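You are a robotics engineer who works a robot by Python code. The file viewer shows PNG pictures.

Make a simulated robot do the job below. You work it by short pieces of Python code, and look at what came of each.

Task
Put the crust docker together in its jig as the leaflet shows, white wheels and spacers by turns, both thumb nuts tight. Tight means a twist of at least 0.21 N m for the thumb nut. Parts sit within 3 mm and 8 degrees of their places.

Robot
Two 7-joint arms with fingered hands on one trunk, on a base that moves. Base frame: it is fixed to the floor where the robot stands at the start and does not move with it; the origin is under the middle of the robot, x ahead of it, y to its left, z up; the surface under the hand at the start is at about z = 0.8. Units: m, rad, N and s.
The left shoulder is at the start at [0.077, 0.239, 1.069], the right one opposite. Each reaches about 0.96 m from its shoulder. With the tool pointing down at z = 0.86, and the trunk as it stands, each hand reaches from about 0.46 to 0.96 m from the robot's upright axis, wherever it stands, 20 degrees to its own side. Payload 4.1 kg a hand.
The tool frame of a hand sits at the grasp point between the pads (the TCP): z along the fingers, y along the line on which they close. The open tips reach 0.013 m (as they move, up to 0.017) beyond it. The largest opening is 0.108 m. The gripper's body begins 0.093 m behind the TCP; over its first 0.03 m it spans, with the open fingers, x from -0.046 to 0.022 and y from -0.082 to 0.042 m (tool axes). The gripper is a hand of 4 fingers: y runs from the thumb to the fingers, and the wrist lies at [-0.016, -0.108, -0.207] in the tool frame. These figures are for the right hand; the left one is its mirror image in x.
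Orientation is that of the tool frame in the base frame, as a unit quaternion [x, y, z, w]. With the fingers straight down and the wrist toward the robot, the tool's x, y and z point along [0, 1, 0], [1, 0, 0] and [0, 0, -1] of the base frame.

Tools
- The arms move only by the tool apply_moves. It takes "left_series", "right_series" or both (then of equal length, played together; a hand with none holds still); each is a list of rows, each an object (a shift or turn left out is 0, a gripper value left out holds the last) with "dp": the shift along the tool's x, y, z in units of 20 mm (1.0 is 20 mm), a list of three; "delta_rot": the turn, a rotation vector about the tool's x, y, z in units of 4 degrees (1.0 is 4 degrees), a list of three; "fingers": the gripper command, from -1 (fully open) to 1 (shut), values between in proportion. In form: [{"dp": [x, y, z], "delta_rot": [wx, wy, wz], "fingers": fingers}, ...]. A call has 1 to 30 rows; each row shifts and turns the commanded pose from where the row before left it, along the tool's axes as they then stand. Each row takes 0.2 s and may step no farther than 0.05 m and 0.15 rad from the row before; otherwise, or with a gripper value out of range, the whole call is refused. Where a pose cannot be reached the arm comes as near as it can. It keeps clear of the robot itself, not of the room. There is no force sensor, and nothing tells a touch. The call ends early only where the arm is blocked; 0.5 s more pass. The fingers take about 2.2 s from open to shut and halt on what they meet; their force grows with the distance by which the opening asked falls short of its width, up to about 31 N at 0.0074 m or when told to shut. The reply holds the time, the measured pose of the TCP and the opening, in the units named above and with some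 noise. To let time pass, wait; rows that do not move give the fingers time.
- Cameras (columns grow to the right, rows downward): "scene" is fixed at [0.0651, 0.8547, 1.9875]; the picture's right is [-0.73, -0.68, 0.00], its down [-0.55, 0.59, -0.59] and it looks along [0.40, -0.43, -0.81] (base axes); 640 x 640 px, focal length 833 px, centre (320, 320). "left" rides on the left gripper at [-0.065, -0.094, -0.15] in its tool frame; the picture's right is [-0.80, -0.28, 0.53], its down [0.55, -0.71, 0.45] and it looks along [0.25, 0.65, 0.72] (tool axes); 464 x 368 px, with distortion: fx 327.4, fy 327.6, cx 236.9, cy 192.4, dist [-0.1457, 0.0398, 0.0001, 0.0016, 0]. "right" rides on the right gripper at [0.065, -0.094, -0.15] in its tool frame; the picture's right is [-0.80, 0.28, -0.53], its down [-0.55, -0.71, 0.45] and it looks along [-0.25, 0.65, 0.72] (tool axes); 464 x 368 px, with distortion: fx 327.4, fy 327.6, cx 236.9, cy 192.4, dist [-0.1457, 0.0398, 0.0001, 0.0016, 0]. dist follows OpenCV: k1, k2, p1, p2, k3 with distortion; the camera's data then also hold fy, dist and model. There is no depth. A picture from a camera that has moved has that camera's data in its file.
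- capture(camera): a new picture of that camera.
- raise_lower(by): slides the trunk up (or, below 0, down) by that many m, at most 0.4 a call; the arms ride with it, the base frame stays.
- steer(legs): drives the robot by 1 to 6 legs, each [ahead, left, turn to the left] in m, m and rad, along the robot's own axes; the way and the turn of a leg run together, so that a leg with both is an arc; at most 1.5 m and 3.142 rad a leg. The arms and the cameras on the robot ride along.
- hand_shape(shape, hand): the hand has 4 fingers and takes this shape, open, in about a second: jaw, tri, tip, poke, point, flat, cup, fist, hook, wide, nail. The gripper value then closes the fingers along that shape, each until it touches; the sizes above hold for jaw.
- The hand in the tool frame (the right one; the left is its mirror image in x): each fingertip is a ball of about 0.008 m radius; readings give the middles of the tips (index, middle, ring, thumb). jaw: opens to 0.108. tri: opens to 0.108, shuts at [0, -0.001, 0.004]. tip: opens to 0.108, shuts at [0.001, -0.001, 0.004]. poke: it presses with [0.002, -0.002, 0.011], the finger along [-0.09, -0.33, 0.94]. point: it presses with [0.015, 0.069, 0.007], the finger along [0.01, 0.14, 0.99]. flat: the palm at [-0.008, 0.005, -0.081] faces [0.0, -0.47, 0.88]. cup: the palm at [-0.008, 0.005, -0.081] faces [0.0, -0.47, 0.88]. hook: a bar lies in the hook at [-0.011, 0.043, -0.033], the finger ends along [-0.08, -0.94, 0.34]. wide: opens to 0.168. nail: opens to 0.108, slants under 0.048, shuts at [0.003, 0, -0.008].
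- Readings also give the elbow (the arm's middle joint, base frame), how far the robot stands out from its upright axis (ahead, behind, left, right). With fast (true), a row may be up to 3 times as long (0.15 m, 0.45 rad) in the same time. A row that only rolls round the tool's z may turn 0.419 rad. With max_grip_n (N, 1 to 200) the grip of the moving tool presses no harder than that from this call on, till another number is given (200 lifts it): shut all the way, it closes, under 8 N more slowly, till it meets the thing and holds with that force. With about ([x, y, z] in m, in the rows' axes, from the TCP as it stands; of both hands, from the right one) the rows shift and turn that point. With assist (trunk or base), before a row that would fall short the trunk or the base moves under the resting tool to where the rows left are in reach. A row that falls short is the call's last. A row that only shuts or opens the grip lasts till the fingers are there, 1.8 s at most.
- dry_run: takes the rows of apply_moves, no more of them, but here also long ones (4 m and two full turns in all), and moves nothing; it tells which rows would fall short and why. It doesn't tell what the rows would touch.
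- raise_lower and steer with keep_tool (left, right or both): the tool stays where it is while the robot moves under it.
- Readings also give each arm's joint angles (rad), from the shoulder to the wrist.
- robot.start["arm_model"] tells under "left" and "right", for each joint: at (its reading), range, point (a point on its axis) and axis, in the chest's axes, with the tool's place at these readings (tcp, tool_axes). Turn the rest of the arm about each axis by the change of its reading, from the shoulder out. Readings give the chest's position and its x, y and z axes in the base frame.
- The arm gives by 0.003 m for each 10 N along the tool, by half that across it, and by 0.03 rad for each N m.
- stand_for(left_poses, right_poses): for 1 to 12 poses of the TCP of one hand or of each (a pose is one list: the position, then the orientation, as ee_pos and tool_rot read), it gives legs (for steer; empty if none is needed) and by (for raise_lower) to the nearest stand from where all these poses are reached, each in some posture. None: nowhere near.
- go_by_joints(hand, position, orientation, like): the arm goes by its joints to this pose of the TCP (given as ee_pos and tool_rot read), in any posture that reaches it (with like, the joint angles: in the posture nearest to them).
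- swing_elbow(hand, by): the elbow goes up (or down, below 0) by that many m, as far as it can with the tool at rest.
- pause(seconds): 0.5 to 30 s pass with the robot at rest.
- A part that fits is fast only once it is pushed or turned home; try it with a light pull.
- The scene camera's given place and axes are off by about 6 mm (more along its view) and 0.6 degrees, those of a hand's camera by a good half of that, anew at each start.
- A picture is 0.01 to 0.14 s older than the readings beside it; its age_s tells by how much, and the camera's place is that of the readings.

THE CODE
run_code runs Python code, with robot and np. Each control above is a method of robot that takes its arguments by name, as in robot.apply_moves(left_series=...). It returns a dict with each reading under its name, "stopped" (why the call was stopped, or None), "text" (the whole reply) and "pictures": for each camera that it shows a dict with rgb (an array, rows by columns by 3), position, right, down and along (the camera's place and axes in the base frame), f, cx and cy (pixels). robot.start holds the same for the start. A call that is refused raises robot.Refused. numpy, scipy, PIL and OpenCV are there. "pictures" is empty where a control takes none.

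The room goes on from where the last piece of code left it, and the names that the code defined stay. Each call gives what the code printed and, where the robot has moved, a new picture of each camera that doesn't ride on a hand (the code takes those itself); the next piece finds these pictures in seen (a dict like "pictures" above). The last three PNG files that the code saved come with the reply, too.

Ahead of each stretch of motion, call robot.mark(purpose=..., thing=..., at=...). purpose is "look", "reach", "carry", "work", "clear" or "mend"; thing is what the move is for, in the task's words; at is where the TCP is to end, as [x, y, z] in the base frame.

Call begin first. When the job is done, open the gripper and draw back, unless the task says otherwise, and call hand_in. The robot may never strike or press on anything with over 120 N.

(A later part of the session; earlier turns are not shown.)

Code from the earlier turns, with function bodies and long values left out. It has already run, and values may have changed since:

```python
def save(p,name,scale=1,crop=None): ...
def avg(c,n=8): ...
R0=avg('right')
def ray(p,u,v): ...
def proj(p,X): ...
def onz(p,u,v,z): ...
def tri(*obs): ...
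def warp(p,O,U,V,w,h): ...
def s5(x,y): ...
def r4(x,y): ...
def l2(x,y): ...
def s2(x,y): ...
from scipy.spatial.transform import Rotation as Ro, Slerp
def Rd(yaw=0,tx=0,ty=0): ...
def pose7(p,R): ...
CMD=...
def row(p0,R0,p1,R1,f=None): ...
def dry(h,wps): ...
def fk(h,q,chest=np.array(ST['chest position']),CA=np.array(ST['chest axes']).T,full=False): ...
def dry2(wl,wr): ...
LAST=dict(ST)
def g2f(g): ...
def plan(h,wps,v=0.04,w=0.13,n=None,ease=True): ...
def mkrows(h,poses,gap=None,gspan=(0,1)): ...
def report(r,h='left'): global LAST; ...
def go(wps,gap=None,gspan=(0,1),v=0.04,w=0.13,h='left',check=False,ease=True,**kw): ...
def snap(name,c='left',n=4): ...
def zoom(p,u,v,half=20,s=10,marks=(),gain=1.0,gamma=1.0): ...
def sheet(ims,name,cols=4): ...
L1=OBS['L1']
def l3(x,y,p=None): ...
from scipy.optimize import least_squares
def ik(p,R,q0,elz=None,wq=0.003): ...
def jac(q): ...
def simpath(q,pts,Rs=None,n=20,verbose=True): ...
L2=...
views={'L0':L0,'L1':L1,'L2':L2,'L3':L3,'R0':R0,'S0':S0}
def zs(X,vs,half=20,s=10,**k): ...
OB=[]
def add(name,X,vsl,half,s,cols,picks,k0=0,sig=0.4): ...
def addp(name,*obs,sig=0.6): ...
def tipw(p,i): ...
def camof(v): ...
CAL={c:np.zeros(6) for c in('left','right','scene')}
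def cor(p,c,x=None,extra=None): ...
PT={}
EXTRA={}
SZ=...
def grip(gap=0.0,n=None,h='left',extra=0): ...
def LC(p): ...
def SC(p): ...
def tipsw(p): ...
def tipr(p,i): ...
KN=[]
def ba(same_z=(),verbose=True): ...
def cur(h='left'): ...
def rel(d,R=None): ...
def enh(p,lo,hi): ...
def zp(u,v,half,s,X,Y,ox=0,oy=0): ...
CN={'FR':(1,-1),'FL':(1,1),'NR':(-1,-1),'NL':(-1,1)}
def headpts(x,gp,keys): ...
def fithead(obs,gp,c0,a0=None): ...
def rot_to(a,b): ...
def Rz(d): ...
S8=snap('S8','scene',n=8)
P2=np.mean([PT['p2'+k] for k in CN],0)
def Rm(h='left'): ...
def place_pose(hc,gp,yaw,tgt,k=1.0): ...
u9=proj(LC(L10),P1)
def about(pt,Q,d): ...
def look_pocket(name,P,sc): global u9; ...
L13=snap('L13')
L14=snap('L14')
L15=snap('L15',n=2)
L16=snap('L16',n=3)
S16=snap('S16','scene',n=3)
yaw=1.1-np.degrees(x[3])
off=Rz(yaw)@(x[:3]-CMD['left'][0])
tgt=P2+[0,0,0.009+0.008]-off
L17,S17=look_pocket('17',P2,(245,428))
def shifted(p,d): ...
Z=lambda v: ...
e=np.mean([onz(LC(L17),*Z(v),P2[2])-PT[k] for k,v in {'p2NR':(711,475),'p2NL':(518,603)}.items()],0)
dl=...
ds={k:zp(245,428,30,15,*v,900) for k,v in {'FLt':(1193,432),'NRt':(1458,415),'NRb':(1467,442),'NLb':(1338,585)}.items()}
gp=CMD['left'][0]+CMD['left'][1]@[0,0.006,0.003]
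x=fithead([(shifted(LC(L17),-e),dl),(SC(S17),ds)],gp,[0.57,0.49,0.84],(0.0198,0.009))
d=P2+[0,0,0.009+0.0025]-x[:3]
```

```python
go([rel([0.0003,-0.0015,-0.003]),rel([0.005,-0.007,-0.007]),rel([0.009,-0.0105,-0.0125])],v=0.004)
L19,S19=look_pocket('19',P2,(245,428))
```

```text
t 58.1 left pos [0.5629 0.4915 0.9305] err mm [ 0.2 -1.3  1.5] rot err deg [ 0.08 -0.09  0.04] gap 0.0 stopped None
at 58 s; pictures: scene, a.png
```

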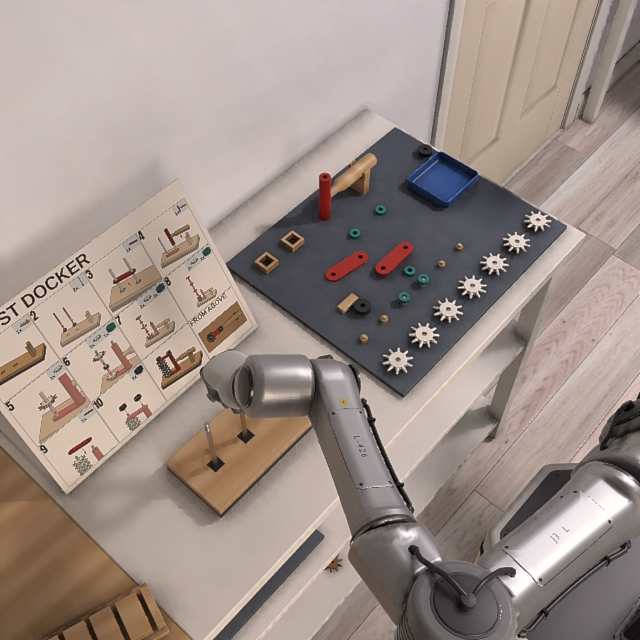

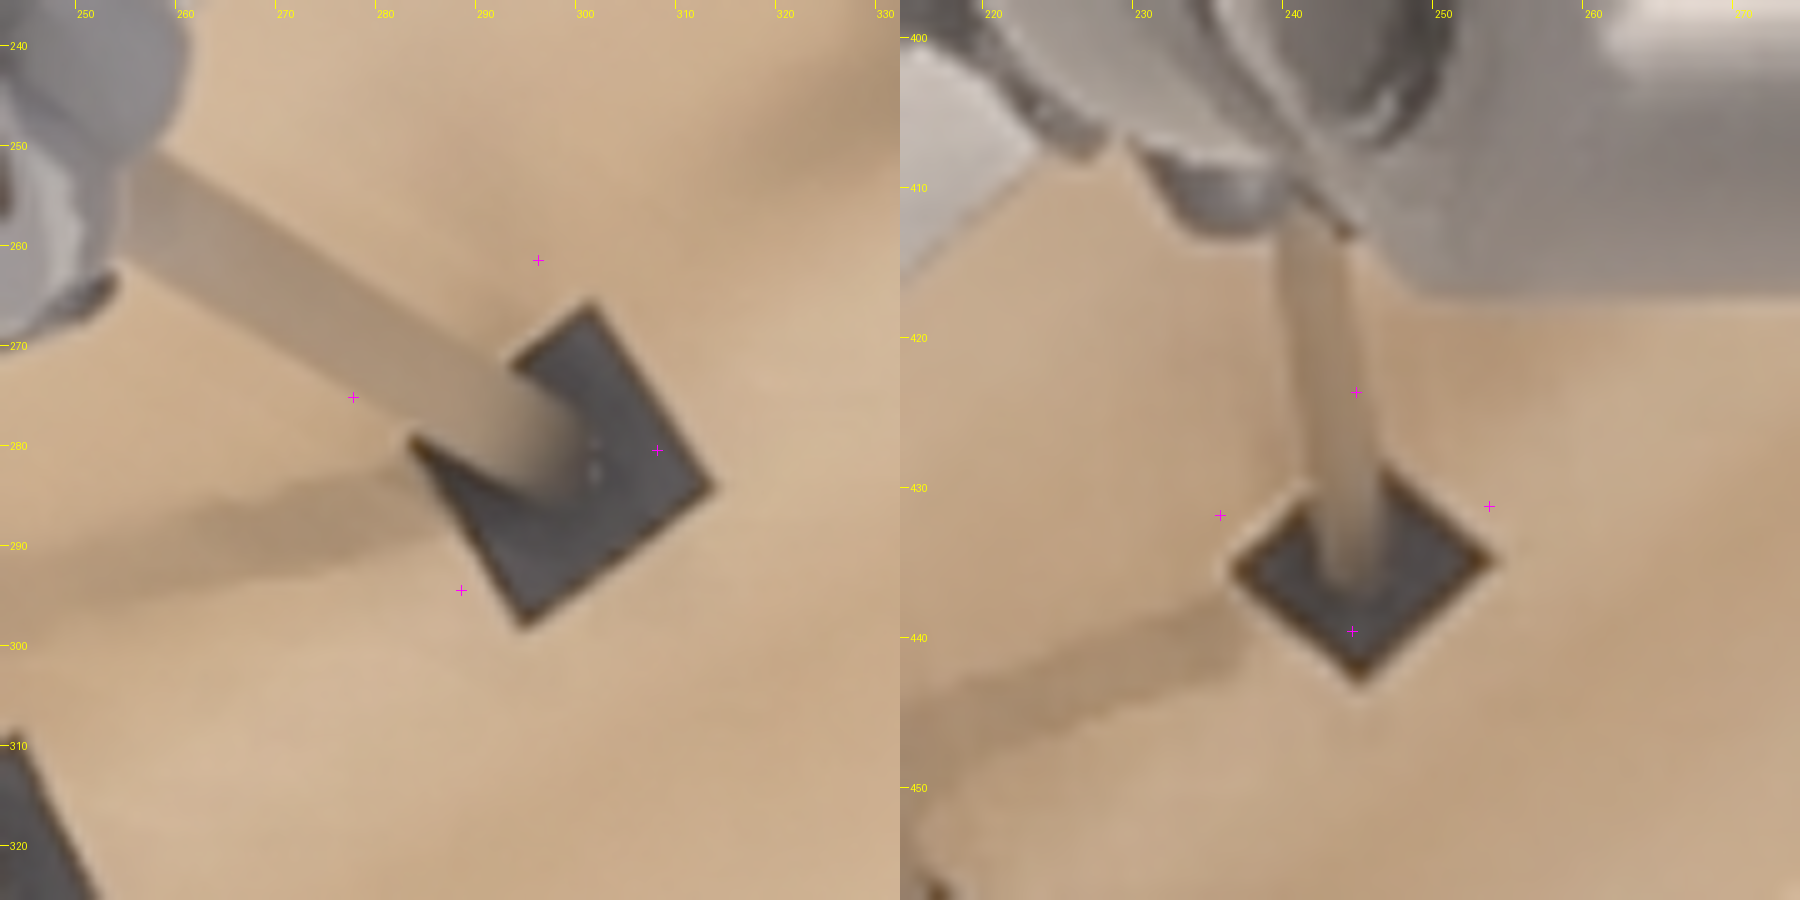

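```python
robot.mark(purpose='clear',thing='second bolt',at=[0.555,0.50,0.99])
grip(0.036,30)
go([rel([0.003,0,0.03]),([0.562,0.492,0.985],Rd(-5))],v=0.03)
L20=snap('L20',n=6); save(L20,'l.png',3)
robot.mark(purpose='reach',thing='first link',at=[0.632,0.052,0.826])
go([([0.575,0.42,1.0],Rd(-5)),([0.60,0.20,0.97],Rd(-2)),([0.615,0.10,0.91],Rd(0))],gap=0.05,check=True)
print(LAST['left_joint angles'],LAST['left_elbow'])
L21=snap('L21',n=6); S21=snap('S21','scene',n=8); save(L21,'l2.png',3)
```

```text
t 59.4 left pos [0.5627 0.4931 0.9297] err mm [-0.   0.3  0.7] rot err deg [ 0.08 -0.09  0.04] gap 0.0364 stopped None
  tips [[-0.0087, 0.0268, 0.0033], [0.0095, 0.0258, 0.0037], [0.0272, -0.0085, -0.0605], [0.0021, -0.0268, 0.0021]]
t 60.4 left pos [0.5626 0.4917 0.9853] err mm [ 0.6 -0.3  0.3] rot err deg [-0.08 -0.08 -0.11] gap 0.036 stopped None
t 63.8 left pos [0.6138 0.1009 0.9109] err mm [-1.2  0.9  0.9] rot err deg [ 0.16  0.16 -0.24] gap 0.0487 stopped None
[1.162, 0.822, -0.983, 2.196, 0.834, -1.717, 1.428] [0.4156, 0.4339, 1.0177]
at 64 s; pictures: scene, l.png, l2.png
```

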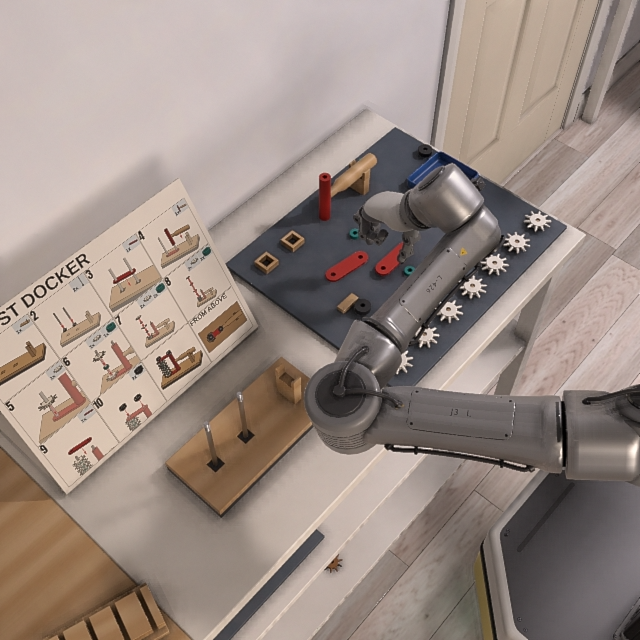

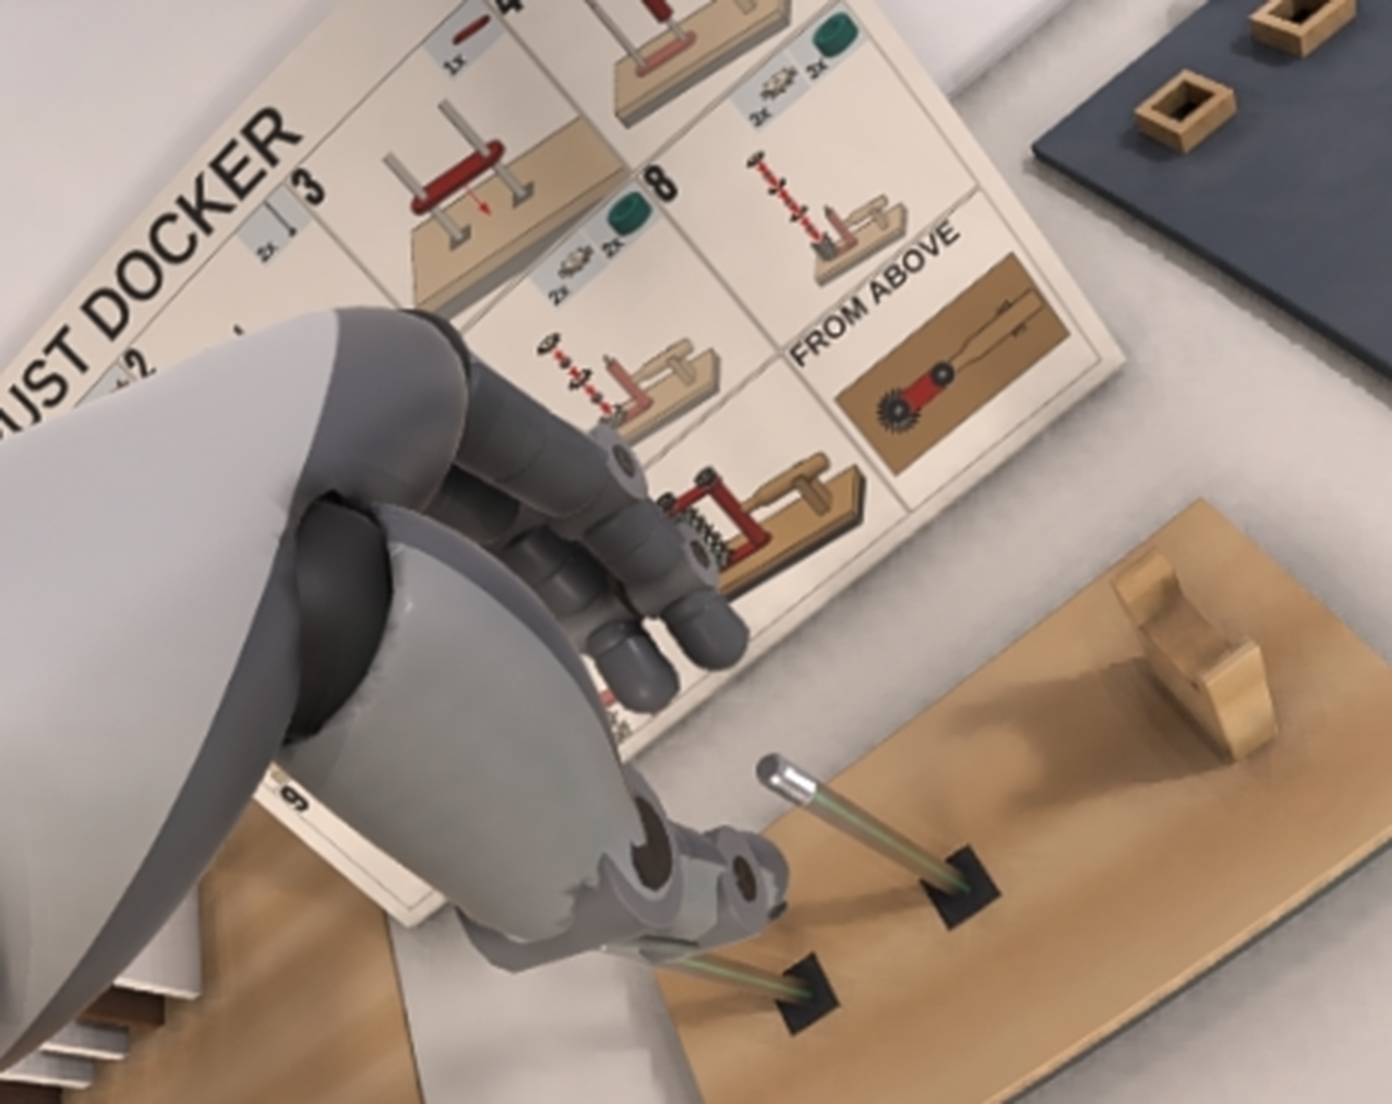

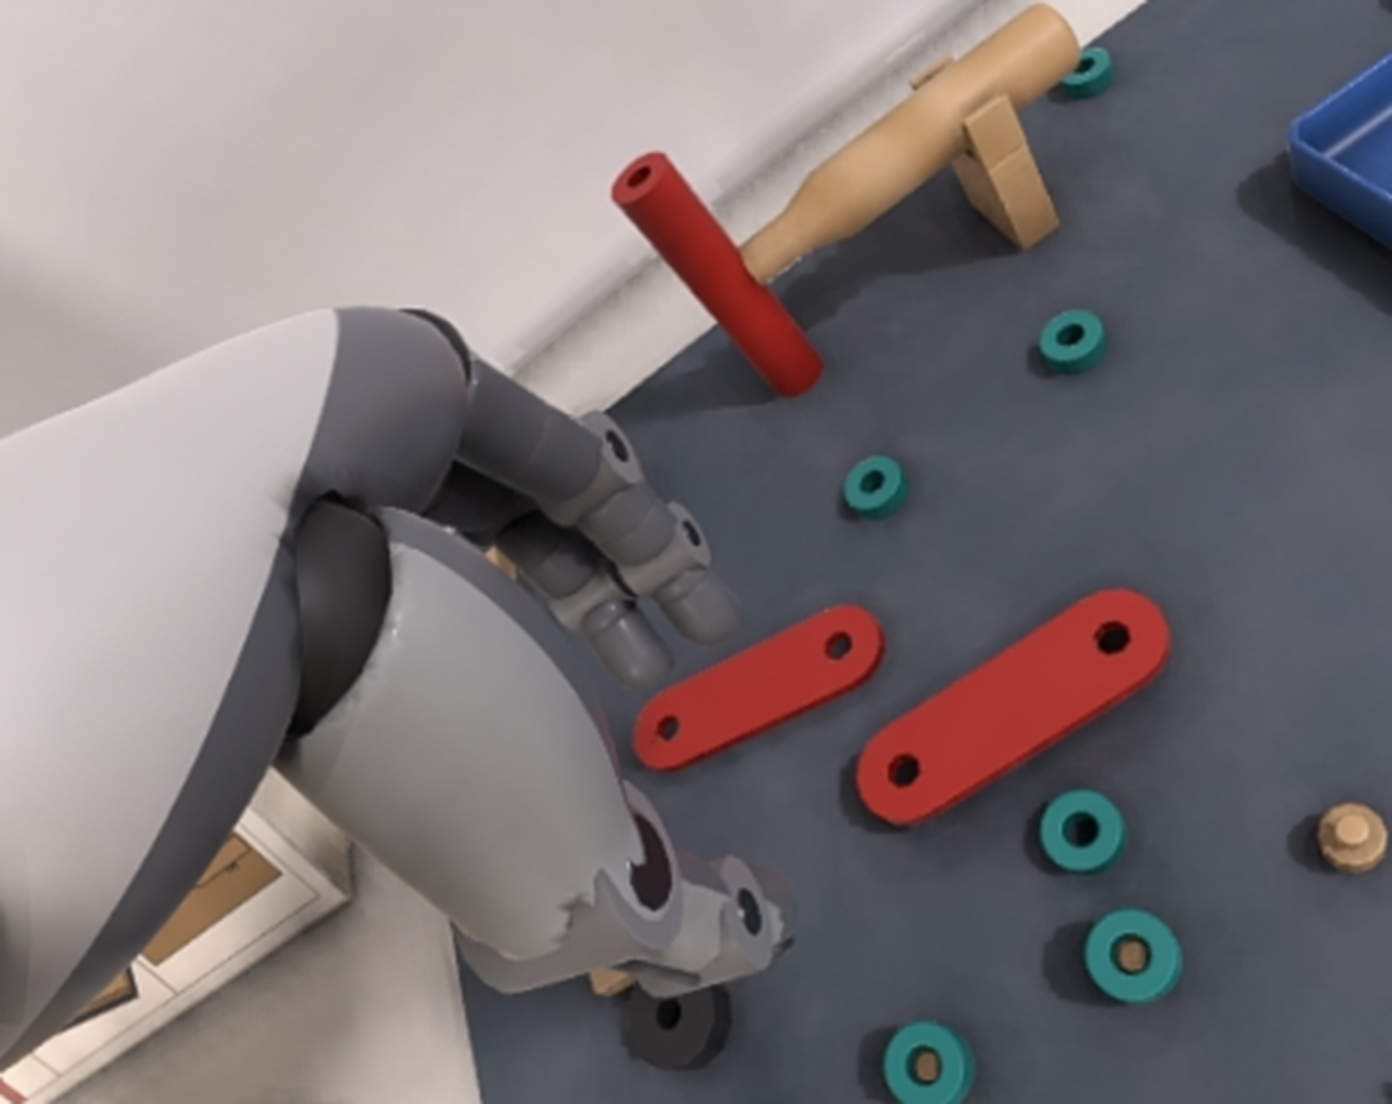

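```python
from scipy.ndimage import map_coordinates
def samp(p,uv):
    im=p['rgb'].astype(np.float32)
    return np.stack([map_coordinates(im[...,c],[uv[...,1],uv[...,0]],order=1,mode='nearest') for c in range(3)],-1)
isred=lambda c:(c[...,0]>1.9*c[...,1])&(c[...,0]>70)
isteal=lambda c:(c[...,1]>1.6*c[...,0])&(c[...,1]>60)
def edges(p,X,N,gate,rng=2.5,minc=12):
    uv=proj(p,X); n=proj(p,X+N*1e-4)-uv
    T=np.cross(N,[0,0,1.]); T/=np.linalg.norm(T,axis=1,keepdims=True)+1e-12; t=proj(p,X+T*1e-4)-uv; t/=np.linalg.norm(t,axis=1,keepdims=True)
    nn=np.stack([t[:,1],-t[:,0]],1); nn*=np.sign((nn*n).sum(1))[:,None]
    s=np.arange(-rng-1.5,rng+1.51,0.25); C=samp(p,uv[:,None]+s[None,:,None]*nn[:,None])
    G=np.linalg.norm(C[:,4:]-C[:,:-4],axis=2); sg=s[2:-2]; out=[]
    for i in range(len(X)):
        if not(2<uv[i,0]<p['rgb'].shape[1]-3 and 2<uv[i,1]<p['rgb'].shape[0]-3): continue
        g=G[i]; cand=[k for k in range(4,len(g)-4) if g[k]>=g[k-1] and g[k]>=g[k+1] and g[k]>minc and gate(C[i,k-3])]
        if not cand: continue
        k=max(cand,key=lambda k:g[k]*np.exp(-(sg[k]/rng)**2)); ww=np.clip(g[k-4:k+5]-0.5*g[k],0,None); o=(sg[k-4:k+5]*ww).sum()/ww.sum()
        out.append((i,uv[i]+o*nn[i],nn[i]))
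    return out
def efit(ps,model,x0,gate,prior=None,rngs=(4,2.5,1.5,1.2),minc=12,sc=None):
    x=np.array(x0,float); x0=x.copy()
    for rng in rngs:
        X,N=model(x); E=[edges(p,X,N,gate,rng,minc) for p in ps]
        E=[(np.array([e[0] for e in ee],int),np.array([e[1] for e in ee]).reshape(-1,2),np.array([e[2] for e in ee]).reshape(-1,2)) for ee in E]
        def f(x):
            X,_=model(x); r=[((proj(p,X[i])-uv)*nn).sum(1)/0.3 for p,(i,uv,nn) in zip(ps,E) if len(i)]
            if prior is not None: r.append((x-x0)/np.array(prior)*3)
            return np.concatenate(r)
        s=least_squares(f,x,x_scale=sc if sc is not None else 1e-3,loss='cauchy',f_scale=1.5 if rng<3 else 4); x=s.x
    efit.E=E; efit.rms=float(np.median(np.abs(s.fun))*0.3); efit.n=[len(e[0]) for e in E]
    return x
def circ(c,r,n=40,sgn=1,R=np.eye(3),a0=0,a1=2*np.pi):
    a=np.linspace(a0,a1,n,endpoint=False); D=np.stack([np.cos(a),np.sin(a),0*a],1)@R.T
    return np.asarray(c)+r*D,sgn*D
def linkmodel(x):
    # centre xyz, yaw(rad), half width, hole r, tilt x, tilt y
    R=Ro.from_rotvec([x[6],x[7],0]).as_matrix()@Ro.from_euler('z',x[3]).as_matrix(); c=x[:3]; ey=R[:,1]; ex=R[:,0]; h=0.0325
    parts=[circ(c+ey*h,x[4],24,1,R,0,np.pi),circ(c-ey*h,x[4],24,1,R,np.pi,2*np.pi),circ(c+ey*h,x[5],24,-1,R),circ(c-ey*h,x[5],24,-1,R)]
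    t=np.linspace(-h,h,30)[:,None]
    for sg in(1,-1): parts.append((c+t*ey+sg*x[4]*ex,np.tile(sg*ex,(30,1))))
    return np.vstack([a for a,b in parts]),np.vstack([b for a,b in parts])
ims=[]
LK={}
for nm,c,yaw,ps in (('l1',(PT['l1l']+PT['l1r'])/2,-0.14,[LC(L21),LC(L1),LC(L2),cor(R0,'right'),SC(S8)]),('l2',(PT['l2l']+PT['l2r'])/2,0.02,[LC(L21),cor(R0,'right'),SC(S8)])):
    x=efit(ps,linkmodel,np.r_[c,yaw,0.014,0.0045,0,0],isred,prior=[.01,.01,.01,.2,.005,.002,1e-4,1e-4]); LK[nm]=x
    print(nm,x,np.degrees(x[3]),efit.rms,efit.n)
    x1=efit(ps[:1],linkmodel,x,isred,prior=[.01,.01,1e-5,.2,.005,.002,1e-4,1e-4]); print('  L21 only',x1,np.degrees(x1[3]),efit.rms)
    ims.append(zoom(L21,*proj(ps[0],x[:3]),60,7,marks=[proj(ps[0],linkmodel(x1)[0])]))
sheet(ims,'a.png')
views.update(L13=L13,L20=L20,S21=S21,L21=L21,L14=L14)
sheet([zoom(L13,265,255,12,18),zoom(L20,257,257,12,18),zoom(L14,252,256,12,18),zoom(S21,208,428,12,18),zoom(S21,240,396,12,18),zoom(L20,320,295,24,9),zoom(L20,269,331,24,9),zoom(L13,327,277,24,9)],'b.png')
```

```text
l1 [ 0.6872  0.1201  0.8177 -0.1419  0.014   0.0043 -0.     -0.    ] -8.127635146507828 0.2837091234285767 [154, 145, 122, 156, 153]
  L21 only [ 0.688   0.1202  0.8177 -0.1449  0.0141  0.0045 -0.     -0.    ] -8.301696644600755 0.1290116219758156
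l2 [ 0.6321  0.0525  0.8256  0.0195  0.014   0.0043  0.     -0.    ] 1.119099736815491 0.31451017273458537 [156, 146, 156]
  L21 only [ 0.6324  0.0525  0.8256  0.0186  0.014   0.0045 -0.     -0.    ] 1.0674824875425095 0.13026542520773302
at 64 s; pictures: a.png, b.png
```

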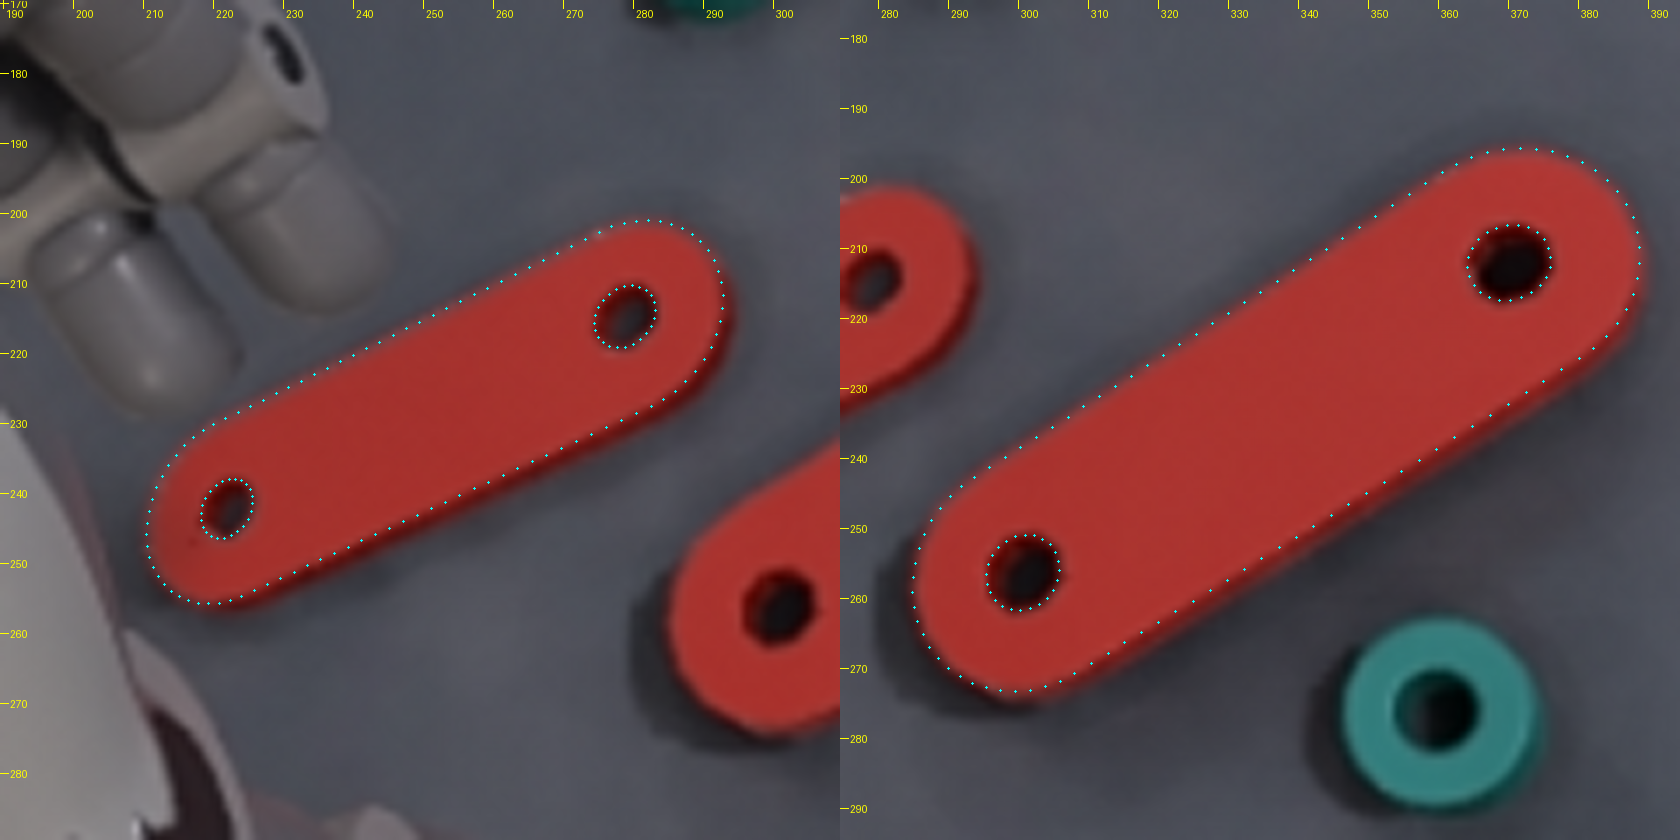

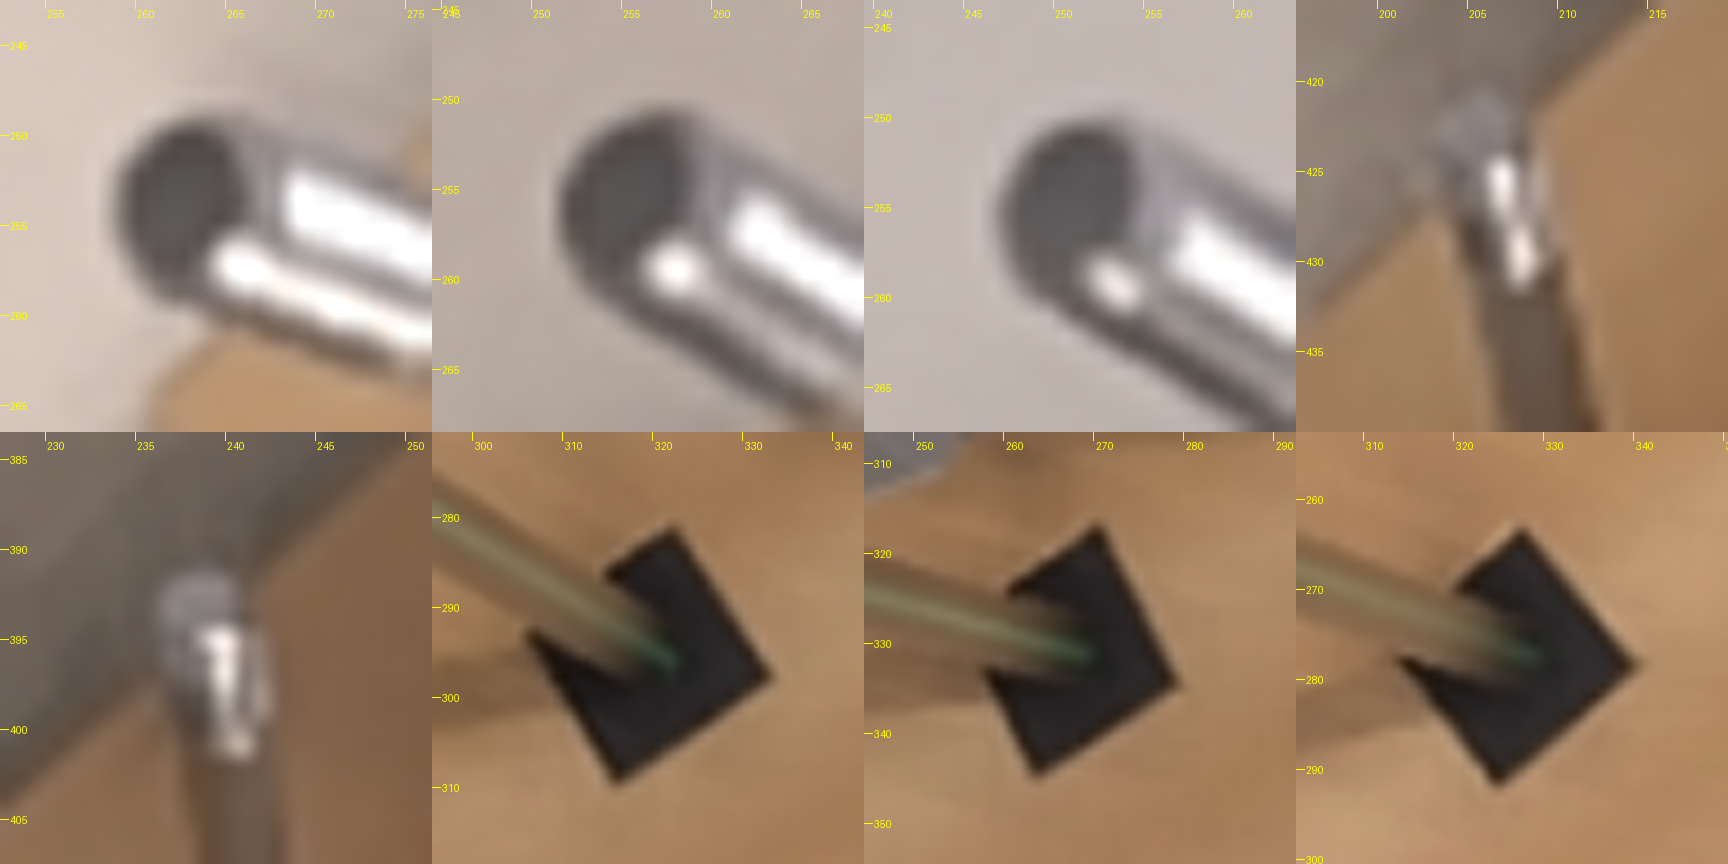

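```python
addp('T1',(L13,262.6,254.3),(S21,205.5,422.6),sig=.35); addp('T2',(L20,255.4,255.8),(S21,238.4,393.2),sig=.35); addp('Btop',(L14,250.8,255.2),sig=.35)
for k,v in {'p2FR':(675,524),'p2NR':(775,678),'p2NL':(617,787),'p2FL':(523,632)}.items(): addp(k,(L20,*zp(320,295,24,9,*v,432,432)),sig=.4)
for k,v in {'p1FR':(1100,521),'p1NR':(1183,686),'p1NL':(1036,779)}.items(): addp(k,(L20,*zp(269,331,24,9,*v,864,432)),sig=.4)
for k,v in {'p1FR':(1523,526),'p1NR':(1641,665),'p1NL':(1498,788),'p1FL':(1393,655)}.items(): addp(k,(L13,*zp(327,277,24,9,*v,1296,432)),sig=.4)
for k,v in {'p2FL':(1084,701),'p2FR':(1131,656),'p2NR':(1175,701),'p2NL':(1128,745)}.items(): addp(k,l3(*v,L13),sig=.6)
addp('jFR',l3(1308,287,L13),l3(1201,497,L20),sig=.8); addp('matc',l3(1031,148,L20),sig=1)
addp('tube',l3(1145,604,L14),l3(638,178,L21),sig=.5); addp('sp1',l3(1371,956,L14),l3(873,481,L21),sig=.5); addp('sp2',l3(1071,335,L21),sig=.5)
addp('sp3',(L21,359.6,276)); addp('l1l',(L21,221.8,242.3),sig=.3); addp('l1r',(L21,278.9,214.8),sig=.3); addp('l2l',(L21,300.6,256.3),sig=.3); addp('l2r',(L21,370,212),sig=.3); addp('nut2',l3(668,1014,L21)); addp('sp4',l3(1132,955,L21))
import inspect
src_note='pose noise widened'
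def ba(same_z=(),verbose=True,sp=0.0007,sr=0.0012):
    names=sorted({o[0] for o in OB if sum(1 for b in OB if b[0]==o[0])>=2}); cams=['left','right','scene']
    lv=sorted({o[1] for o in OB if o[1][0]=='L'})
    X0=[PT[n] if n in PT else tri(*[(cor(views[o[1]],camof(o[1])),o[2],o[3]) for o in OB if o[0]==n])[0] for n in names]
    x0=np.r_[np.concatenate([CAL[c] for c in cams]),np.concatenate([EXTRA.get(v,np.zeros(6)) for v in lv]),np.ravel(X0)]
    idx={n:i for i,n in enumerate(names)}; ob=[o for o in OB if o[0] in idx]; no=18+6*len(lv)
    byv={v:[o for o in ob if o[1]==v] for v in sorted({o[1] for o in ob})}
    def f(x,det=False):
        C={c:x[6*i:6*i+6] for i,c in enumerate(cams)}; X=x[no:].reshape(-1,3); E={v:x[18+6*i:24+6*i] for i,v in enumerate(lv)}
        r=[];D=[]; cv={}
        for v,oo in byv.items():
            cv[v]=cor(views[v],camof(v),C[camof(v)],E.get(v))
            e=proj(cv[v],X[[idx[o[0]] for o in oo]])-np.array([o[2:4] for o in oo])
            r.append((e/np.array([o[4] for o in oo])[:,None]).ravel())
            if det: D+=[(o[0],v,ee.round(1)) for o,ee in zip(oo,e)]
        c2={v:cor(views[v],camof(v),C[camof(v)]) for v in {k[0] for k in KN}}
        for v,Xk,u,w,sg in KN:
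            e=proj(c2[v],Xk)-[u,w]; r.append(e/sg); D.append(('tip',v,e.round(1)))
        for c in cams:
            s=(0.005,0.009) if c=='scene' else (0.003,0.005); r+= [C[c][:3]/s[0]/[1,1,2],C[c][3:]/s[1]]
        for v in lv: r+=[E[v][:3]/sp,E[v][3:]/sr]
        for g in same_z:
            z=np.array([X[idx[n],2] for n in g]); r.append((z-z.mean())/0.0003)
        for top,base in (('T1','p1'),('T2','p2'),('Atop','A'),('Btop','B')):
            if top in idx: r.append((X[idx[top],:2]-np.mean([X[idx[base+k],:2] for k in CN],0))/0.0004)
        if det: return D
        return np.concatenate(r)
    s=least_squares(f,x0,x_scale=0.001,loss='soft_l1',f_scale=1.5,max_nfev=25)
    for i,c in enumerate(cams): CAL[c]=s.x[6*i:6*i+6]
    for i,v in enumerate(lv): EXTRA[v]=s.x[18+6*i:24+6*i]
    for n,i in idx.items(): PT[n]=s.x[no+3*i:no+3+3*i]
    if verbose:
        for c in cams: print(c,CAL[c][:3]*1000,np.degrees(CAL[c][3:]))
        for v in lv: print(v,(EXTRA[v][:3]*1000).round(1),np.degrees(EXTRA[v][3:]).round(2),'cmd-read',((views[v]['cmd'][0]-views[v]['rd']['left_ee_pos'])*1000).round(1))
        print('cost',s.cost,len(s.fun)-len(s.x)); print([(d[0],d[1],d[2].tolist()) for d in f(s.x,True) if np.abs(d[2]).max()>0.9 and d[0]!='tip'])
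        print('sd left',np.sqrt(np.diag(np.linalg.inv(s.jac.T@s.jac)))[:6]*1000)
SZ.append(['T1','T2']); ba(SZ)
P1=np.mean([PT['p1'+k] for k in CN],0); P2=np.mean([PT['p2'+k] for k in CN],0); print(P1,P2)
for n in ('T1','T2','Atop','Btop','tube','l1l','l1r','l2l','l2r','sp1','sp2','sp3','sp4','nut2','matc'): print(n,PT[n])
```

```text
left [ 2.9275  3.2956 -8.9106] [ 0.0184  0.0139 -0.096 ]
right [ 3.2835  0.6581 -5.058 ] [-0.2835  0.0721  0.5506]
scene [ -0.1484   1.8538 -10.6744] [-0.4265  0.0178  0.4358]
L0 [-0.8 -0.3 -0.1] [-0.02  0.06 -0.02] cmd-read [0. 0. 0.]
L1 [0.4 0.9 0.5] [ 0.04 -0.04  0.02] cmd-read [ 1.5  4.1 -0.3]
L13 [ 0.9 -0.2  0.2] [-0.   -0.05 -0.04] cmd-read [-0.6  0.6  0.3]
L14 [ 0.2 -0.5 -0.2] [-0.01 -0.   -0.01] cmd-read [-0.2  0.4  0.7]
L2 [-0.2  0.4  0.6] [-0.01 -0.01  0.03] cmd-read [-1.2  0.9  0.4]
L20 [-0.1  0.1  0.2] [ 0.01  0.02 -0.  ] cmd-read [-0.6  0.3 -0.3]
L21 [-0.5  0.2  0. ] [0.01 0.01 0.02] cmd-read [ 1.2 -0.9 -0.9]
L3 [-0.8 -0.1 -0.9] [-0.    0.03 -0.  ] cmd-read [ 0.3  0.3 -0.5]
L4 [-0.1 -0.3 -0.5] [-0.01  0.   -0.  ] cmd-read [-0.2 -1.7 -1.2]
L8 [ 1.1 -0.1 -0.1] [-0.01 -0.03  0.01] cmd-read [0.  0.4 1.4]
cost 55.69015440594867 280
[('matc', 'L0', [-0.9, -1.0]), ('jFR', 'L1', [-1.8, -0.3]), ('p1FL', 'L13', [-0.4, -1.0])]
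sd left [0.5888 0.5398 1.065  1.7247 1.8304 1.4235]
[0.5682 0.5564 0.8254] [0.5694 0.4911 0.8254]
T1 [0.5684 0.5565 0.9549]
T2 [0.5692 0.4912 0.9547]
Atop [0.7986 0.2158 0.9516]
Btop [0.8001 0.1461 0.9516]
tube [0.8016 0.0563 0.9185]
l1l [0.692  0.1525 0.8179]
l1r [0.6828 0.0882 0.8178]
l2l [0.6315 0.0853 0.8256]
l2r [0.6327 0.0204 0.8256]
sp1 [0.7279 0.0527 0.8209]
sp2 [ 0.7312 -0.0253  0.8208]
sp3 [0.5951 0.0528 0.8209]
sp4 [0.5622 0.0563 0.8272]
nut2 [0.6032 0.1756 0.8265]
matc [0.8569 0.2664 0.8112]
at 64 s; pictures: none, as the robot has not moved
```

```python
robot.mark(purpose='reach',thing='first link',at=[0.6874,0.1203,0.823])
Rg=Rd(-8.2,-2.3); c=np.array([0.6874,0.1203,0.8232])
go([(c+[-0.008,-0.002,0.045],Rg),(c+[0,0,0.018],Rg),(c,Rg)],gap=0.04,v=0.025,gspan=(0,.6),check=True)
print(LAST['left_joint angles'],LAST['left_elbow'],LAST['left_fingertips'])
L22=snap('L22',n=3)
grip(0,8,extra=1)
L23=snap('L23',n=3)
sheet([zoom(L22,255,250,75,6,gamma=.8),zoom(L23,255,250,75,6,gamma=.8)],'a.png')
for p in (L22,L23):
    x=efit([LC(p)],linkmodel,np.r_[0.6874,0.1203,0.8178,-0.143,0.014,0.0045,0,0],isred,prior=[.01,.01,1e-5,.2,1e-5,1e-5,1e-4,1e-4]); print(x,np.degrees(x[3]),efit.rms,efit.n)
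```

```text
t 65.5 left pos [0.6882 0.1204 0.8238] err mm [0.8 0.1 0.6] rot err deg [0.01 0.19 0.17] gap 0.0397 stopped None
[1.042, 0.815, -1.056, 1.951, 0.681, -1.358, 1.173] [0.3969, 0.4419, 0.9717] [[-0.0103, 0.0274, 0.0043], [0.0092, 0.0276, 0.0032], [0.0272, -0.0085, -0.0605], [0.0021, -0.0276, 0.0031]]
t 67.4 left pos [0.6894 0.1202 0.8255] err mm [ 2.  -0.1  2.3] rot err deg [0.01 0.19 0.09] gap 0.0175 stopped None
  tips [[-0.0097, 0.0107, 0.0042], [0.0087, 0.0144, 0.0045], [0.0268, -0.0073, -0.0654], [-0.0002, -0.0154, 0.002]]
[ 0.687   0.1205  0.8178 -0.1436  0.014   0.0045  0.      0.    ] -8.226550313206644 0.11877512668385384 [92]
[ 0.6851  0.1209  0.8178 -0.1531  0.014   0.0045  0.     -0.    ] -8.77376618866512 0.12601619382671858 [70]
at 67 s; pictures: scene, a.png
```

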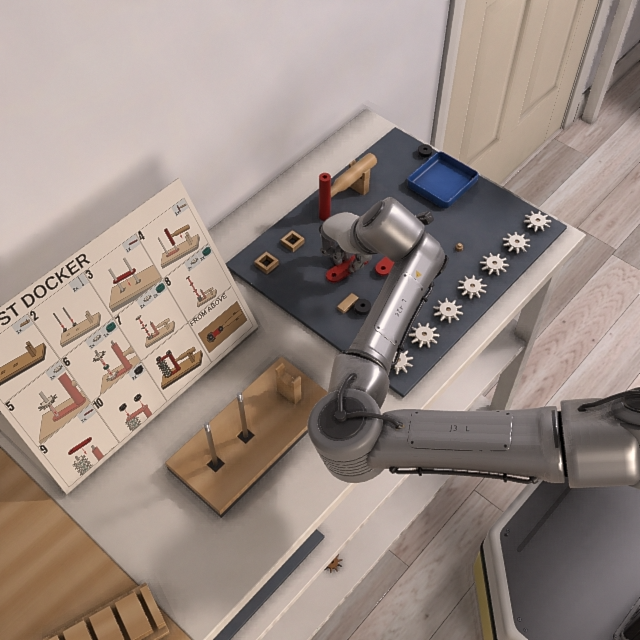

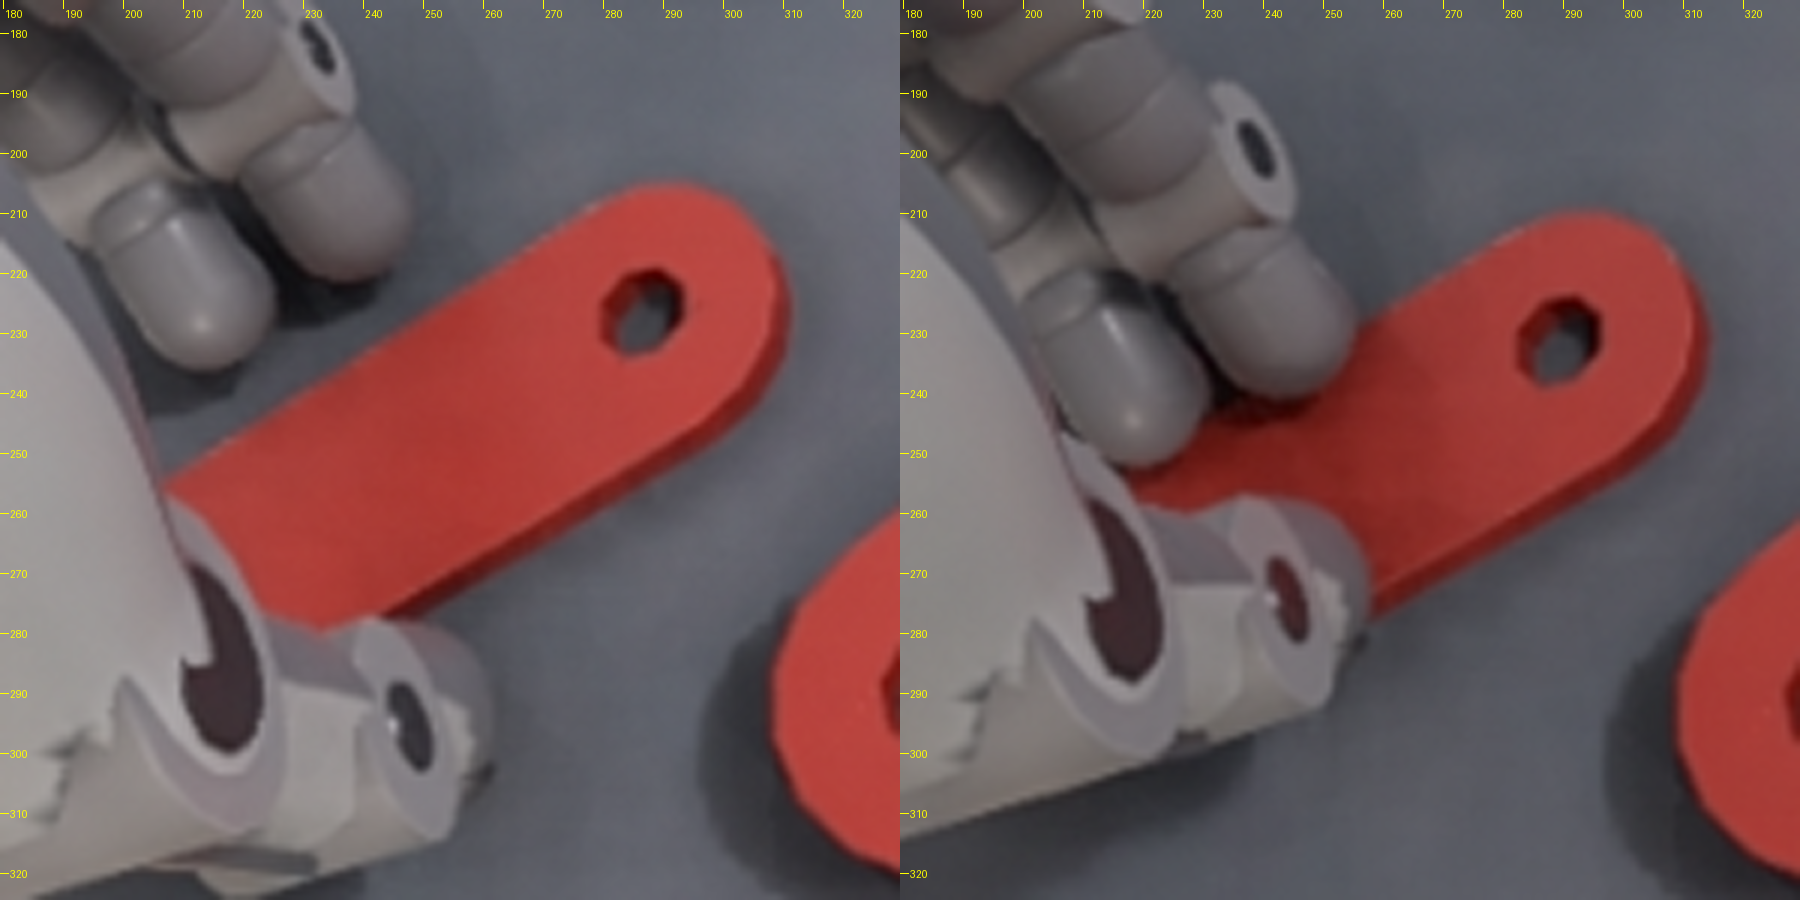

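```python
robot.mark(purpose='mend',thing='first link',at=[0.686,0.1207,0.8195])
grip(0.04,8)
go([([0.6860,0.1207,0.8192],Rg)],v=0.004); print(LAST['left_fingertips'])
L24=snap('L24',n=3)
sheet([zoom(L22,255,250,75,6,gamma=.8),zoom(L24,255,250,75,6,gamma=.8)],'a.png')
x=efit([LC(L24)],linkmodel,np.r_[0.686,0.1206,0.8178,-0.143,0.014,0.0045,0,0],isred,prior=[.01,.01,1e-5,.2,1e-5,1e-5,1e-4,1e-4]); print(x,np.degrees(x[3]),efit.rms,efit.n)
```

```text
t 68.5 left pos [0.6895 0.12   0.8258] err mm [ 2.1 -0.3  2.6] rot err deg [0.01 0.19 0.09] gap 0.0414 stopped None
  tips [[-0.0099, 0.0268, 0.0041], [0.0086, 0.0277, 0.0042], [0.0261, -0.008, -0.0598], [0.0023, -0.0299, 0.0043]]
t 69.8 left pos [0.6866 0.12   0.8251] err mm [ 0.6 -0.7  5.9] rot err deg [0.04 0.51 0.09] gap 0.0417 stopped None
[[-0.0099, 0.0268, 0.0041], [0.0086, 0.0277, 0.0042], [0.0261, -0.008, -0.0598], [0.0018, -0.0294, 0.0035]]
[ 0.6852  0.1224  0.8178 -0.1314  0.014   0.0045 -0.     -0.    ] -7.531435610543924 0.06890661746542737 [11]
at 70 s; pictures: scene, a.png
```

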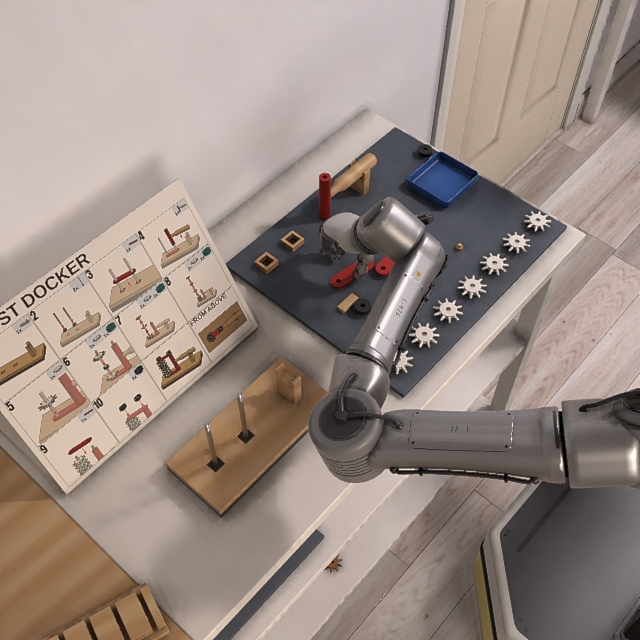

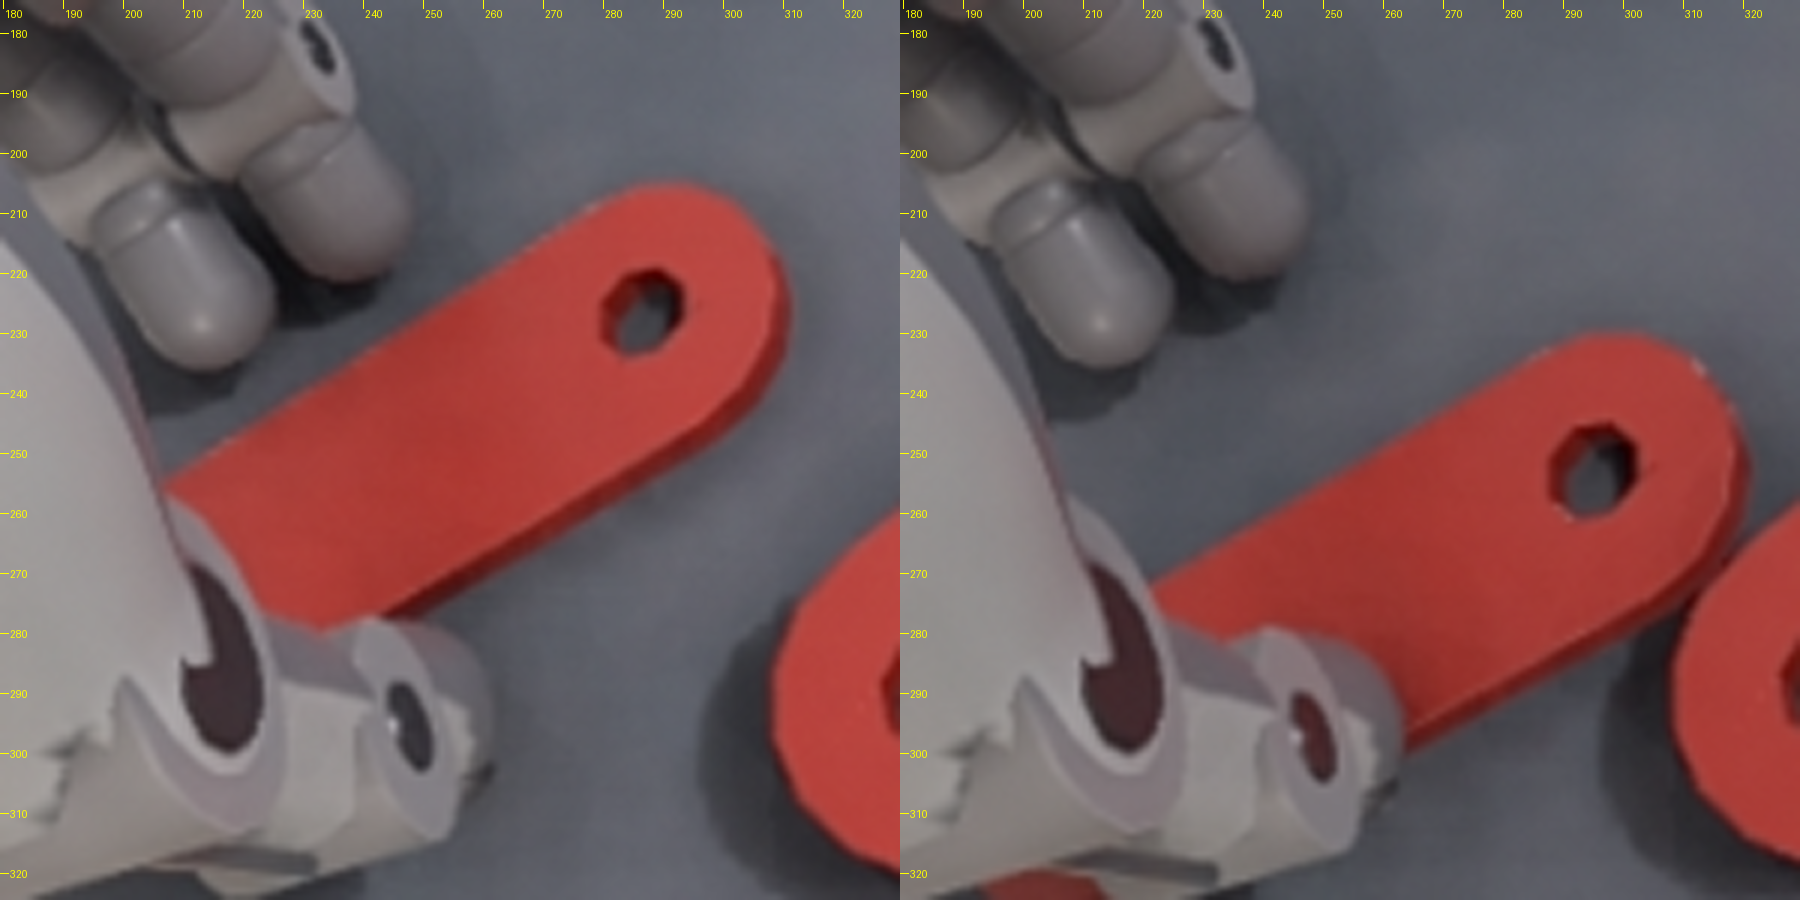

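```python
go([([0.684,0.1207,0.833],Rg)],v=0.008,gap=0.046)
L25=snap('L25',n=3); S25=snap('S25','scene',n=3)
x=efit([LC(L25)],linkmodel,np.r_[0.672,0.122,0.8178,-0.17,0.014,0.0045,0,0],isred,prior=[.01,.01,1e-5,.2,1e-5,1e-5,1e-4,1e-4],rngs=(7,5,3,2,1.2)); print(x,np.degrees(x[3]),efit.rms,efit.n)
sheet([zoom(L25,265,260,75,6,gamma=.8,marks=[proj(LC(L25),linkmodel(x)[0])]),zoom(S25,350,265,30,15,gamma=.8,marks=[proj(SC(S25),linkmodel(x)[0])]+list(proj(SC(S25),tipsw(S25))))],'a.png')
```

```text
t 70.7 left pos [0.6853 0.1198 0.8333] err mm [ 1.3 -0.9  0.3] rot err deg [-0.07  0.11  0.08] gap 0.0447 stopped None
[ 0.6677  0.1252  0.8178 -0.1564  0.014   0.0045 -0.      0.    ] -8.963106342145425 0.15425423618206865 [88]
at 71 s; pictures: scene, a.png
```

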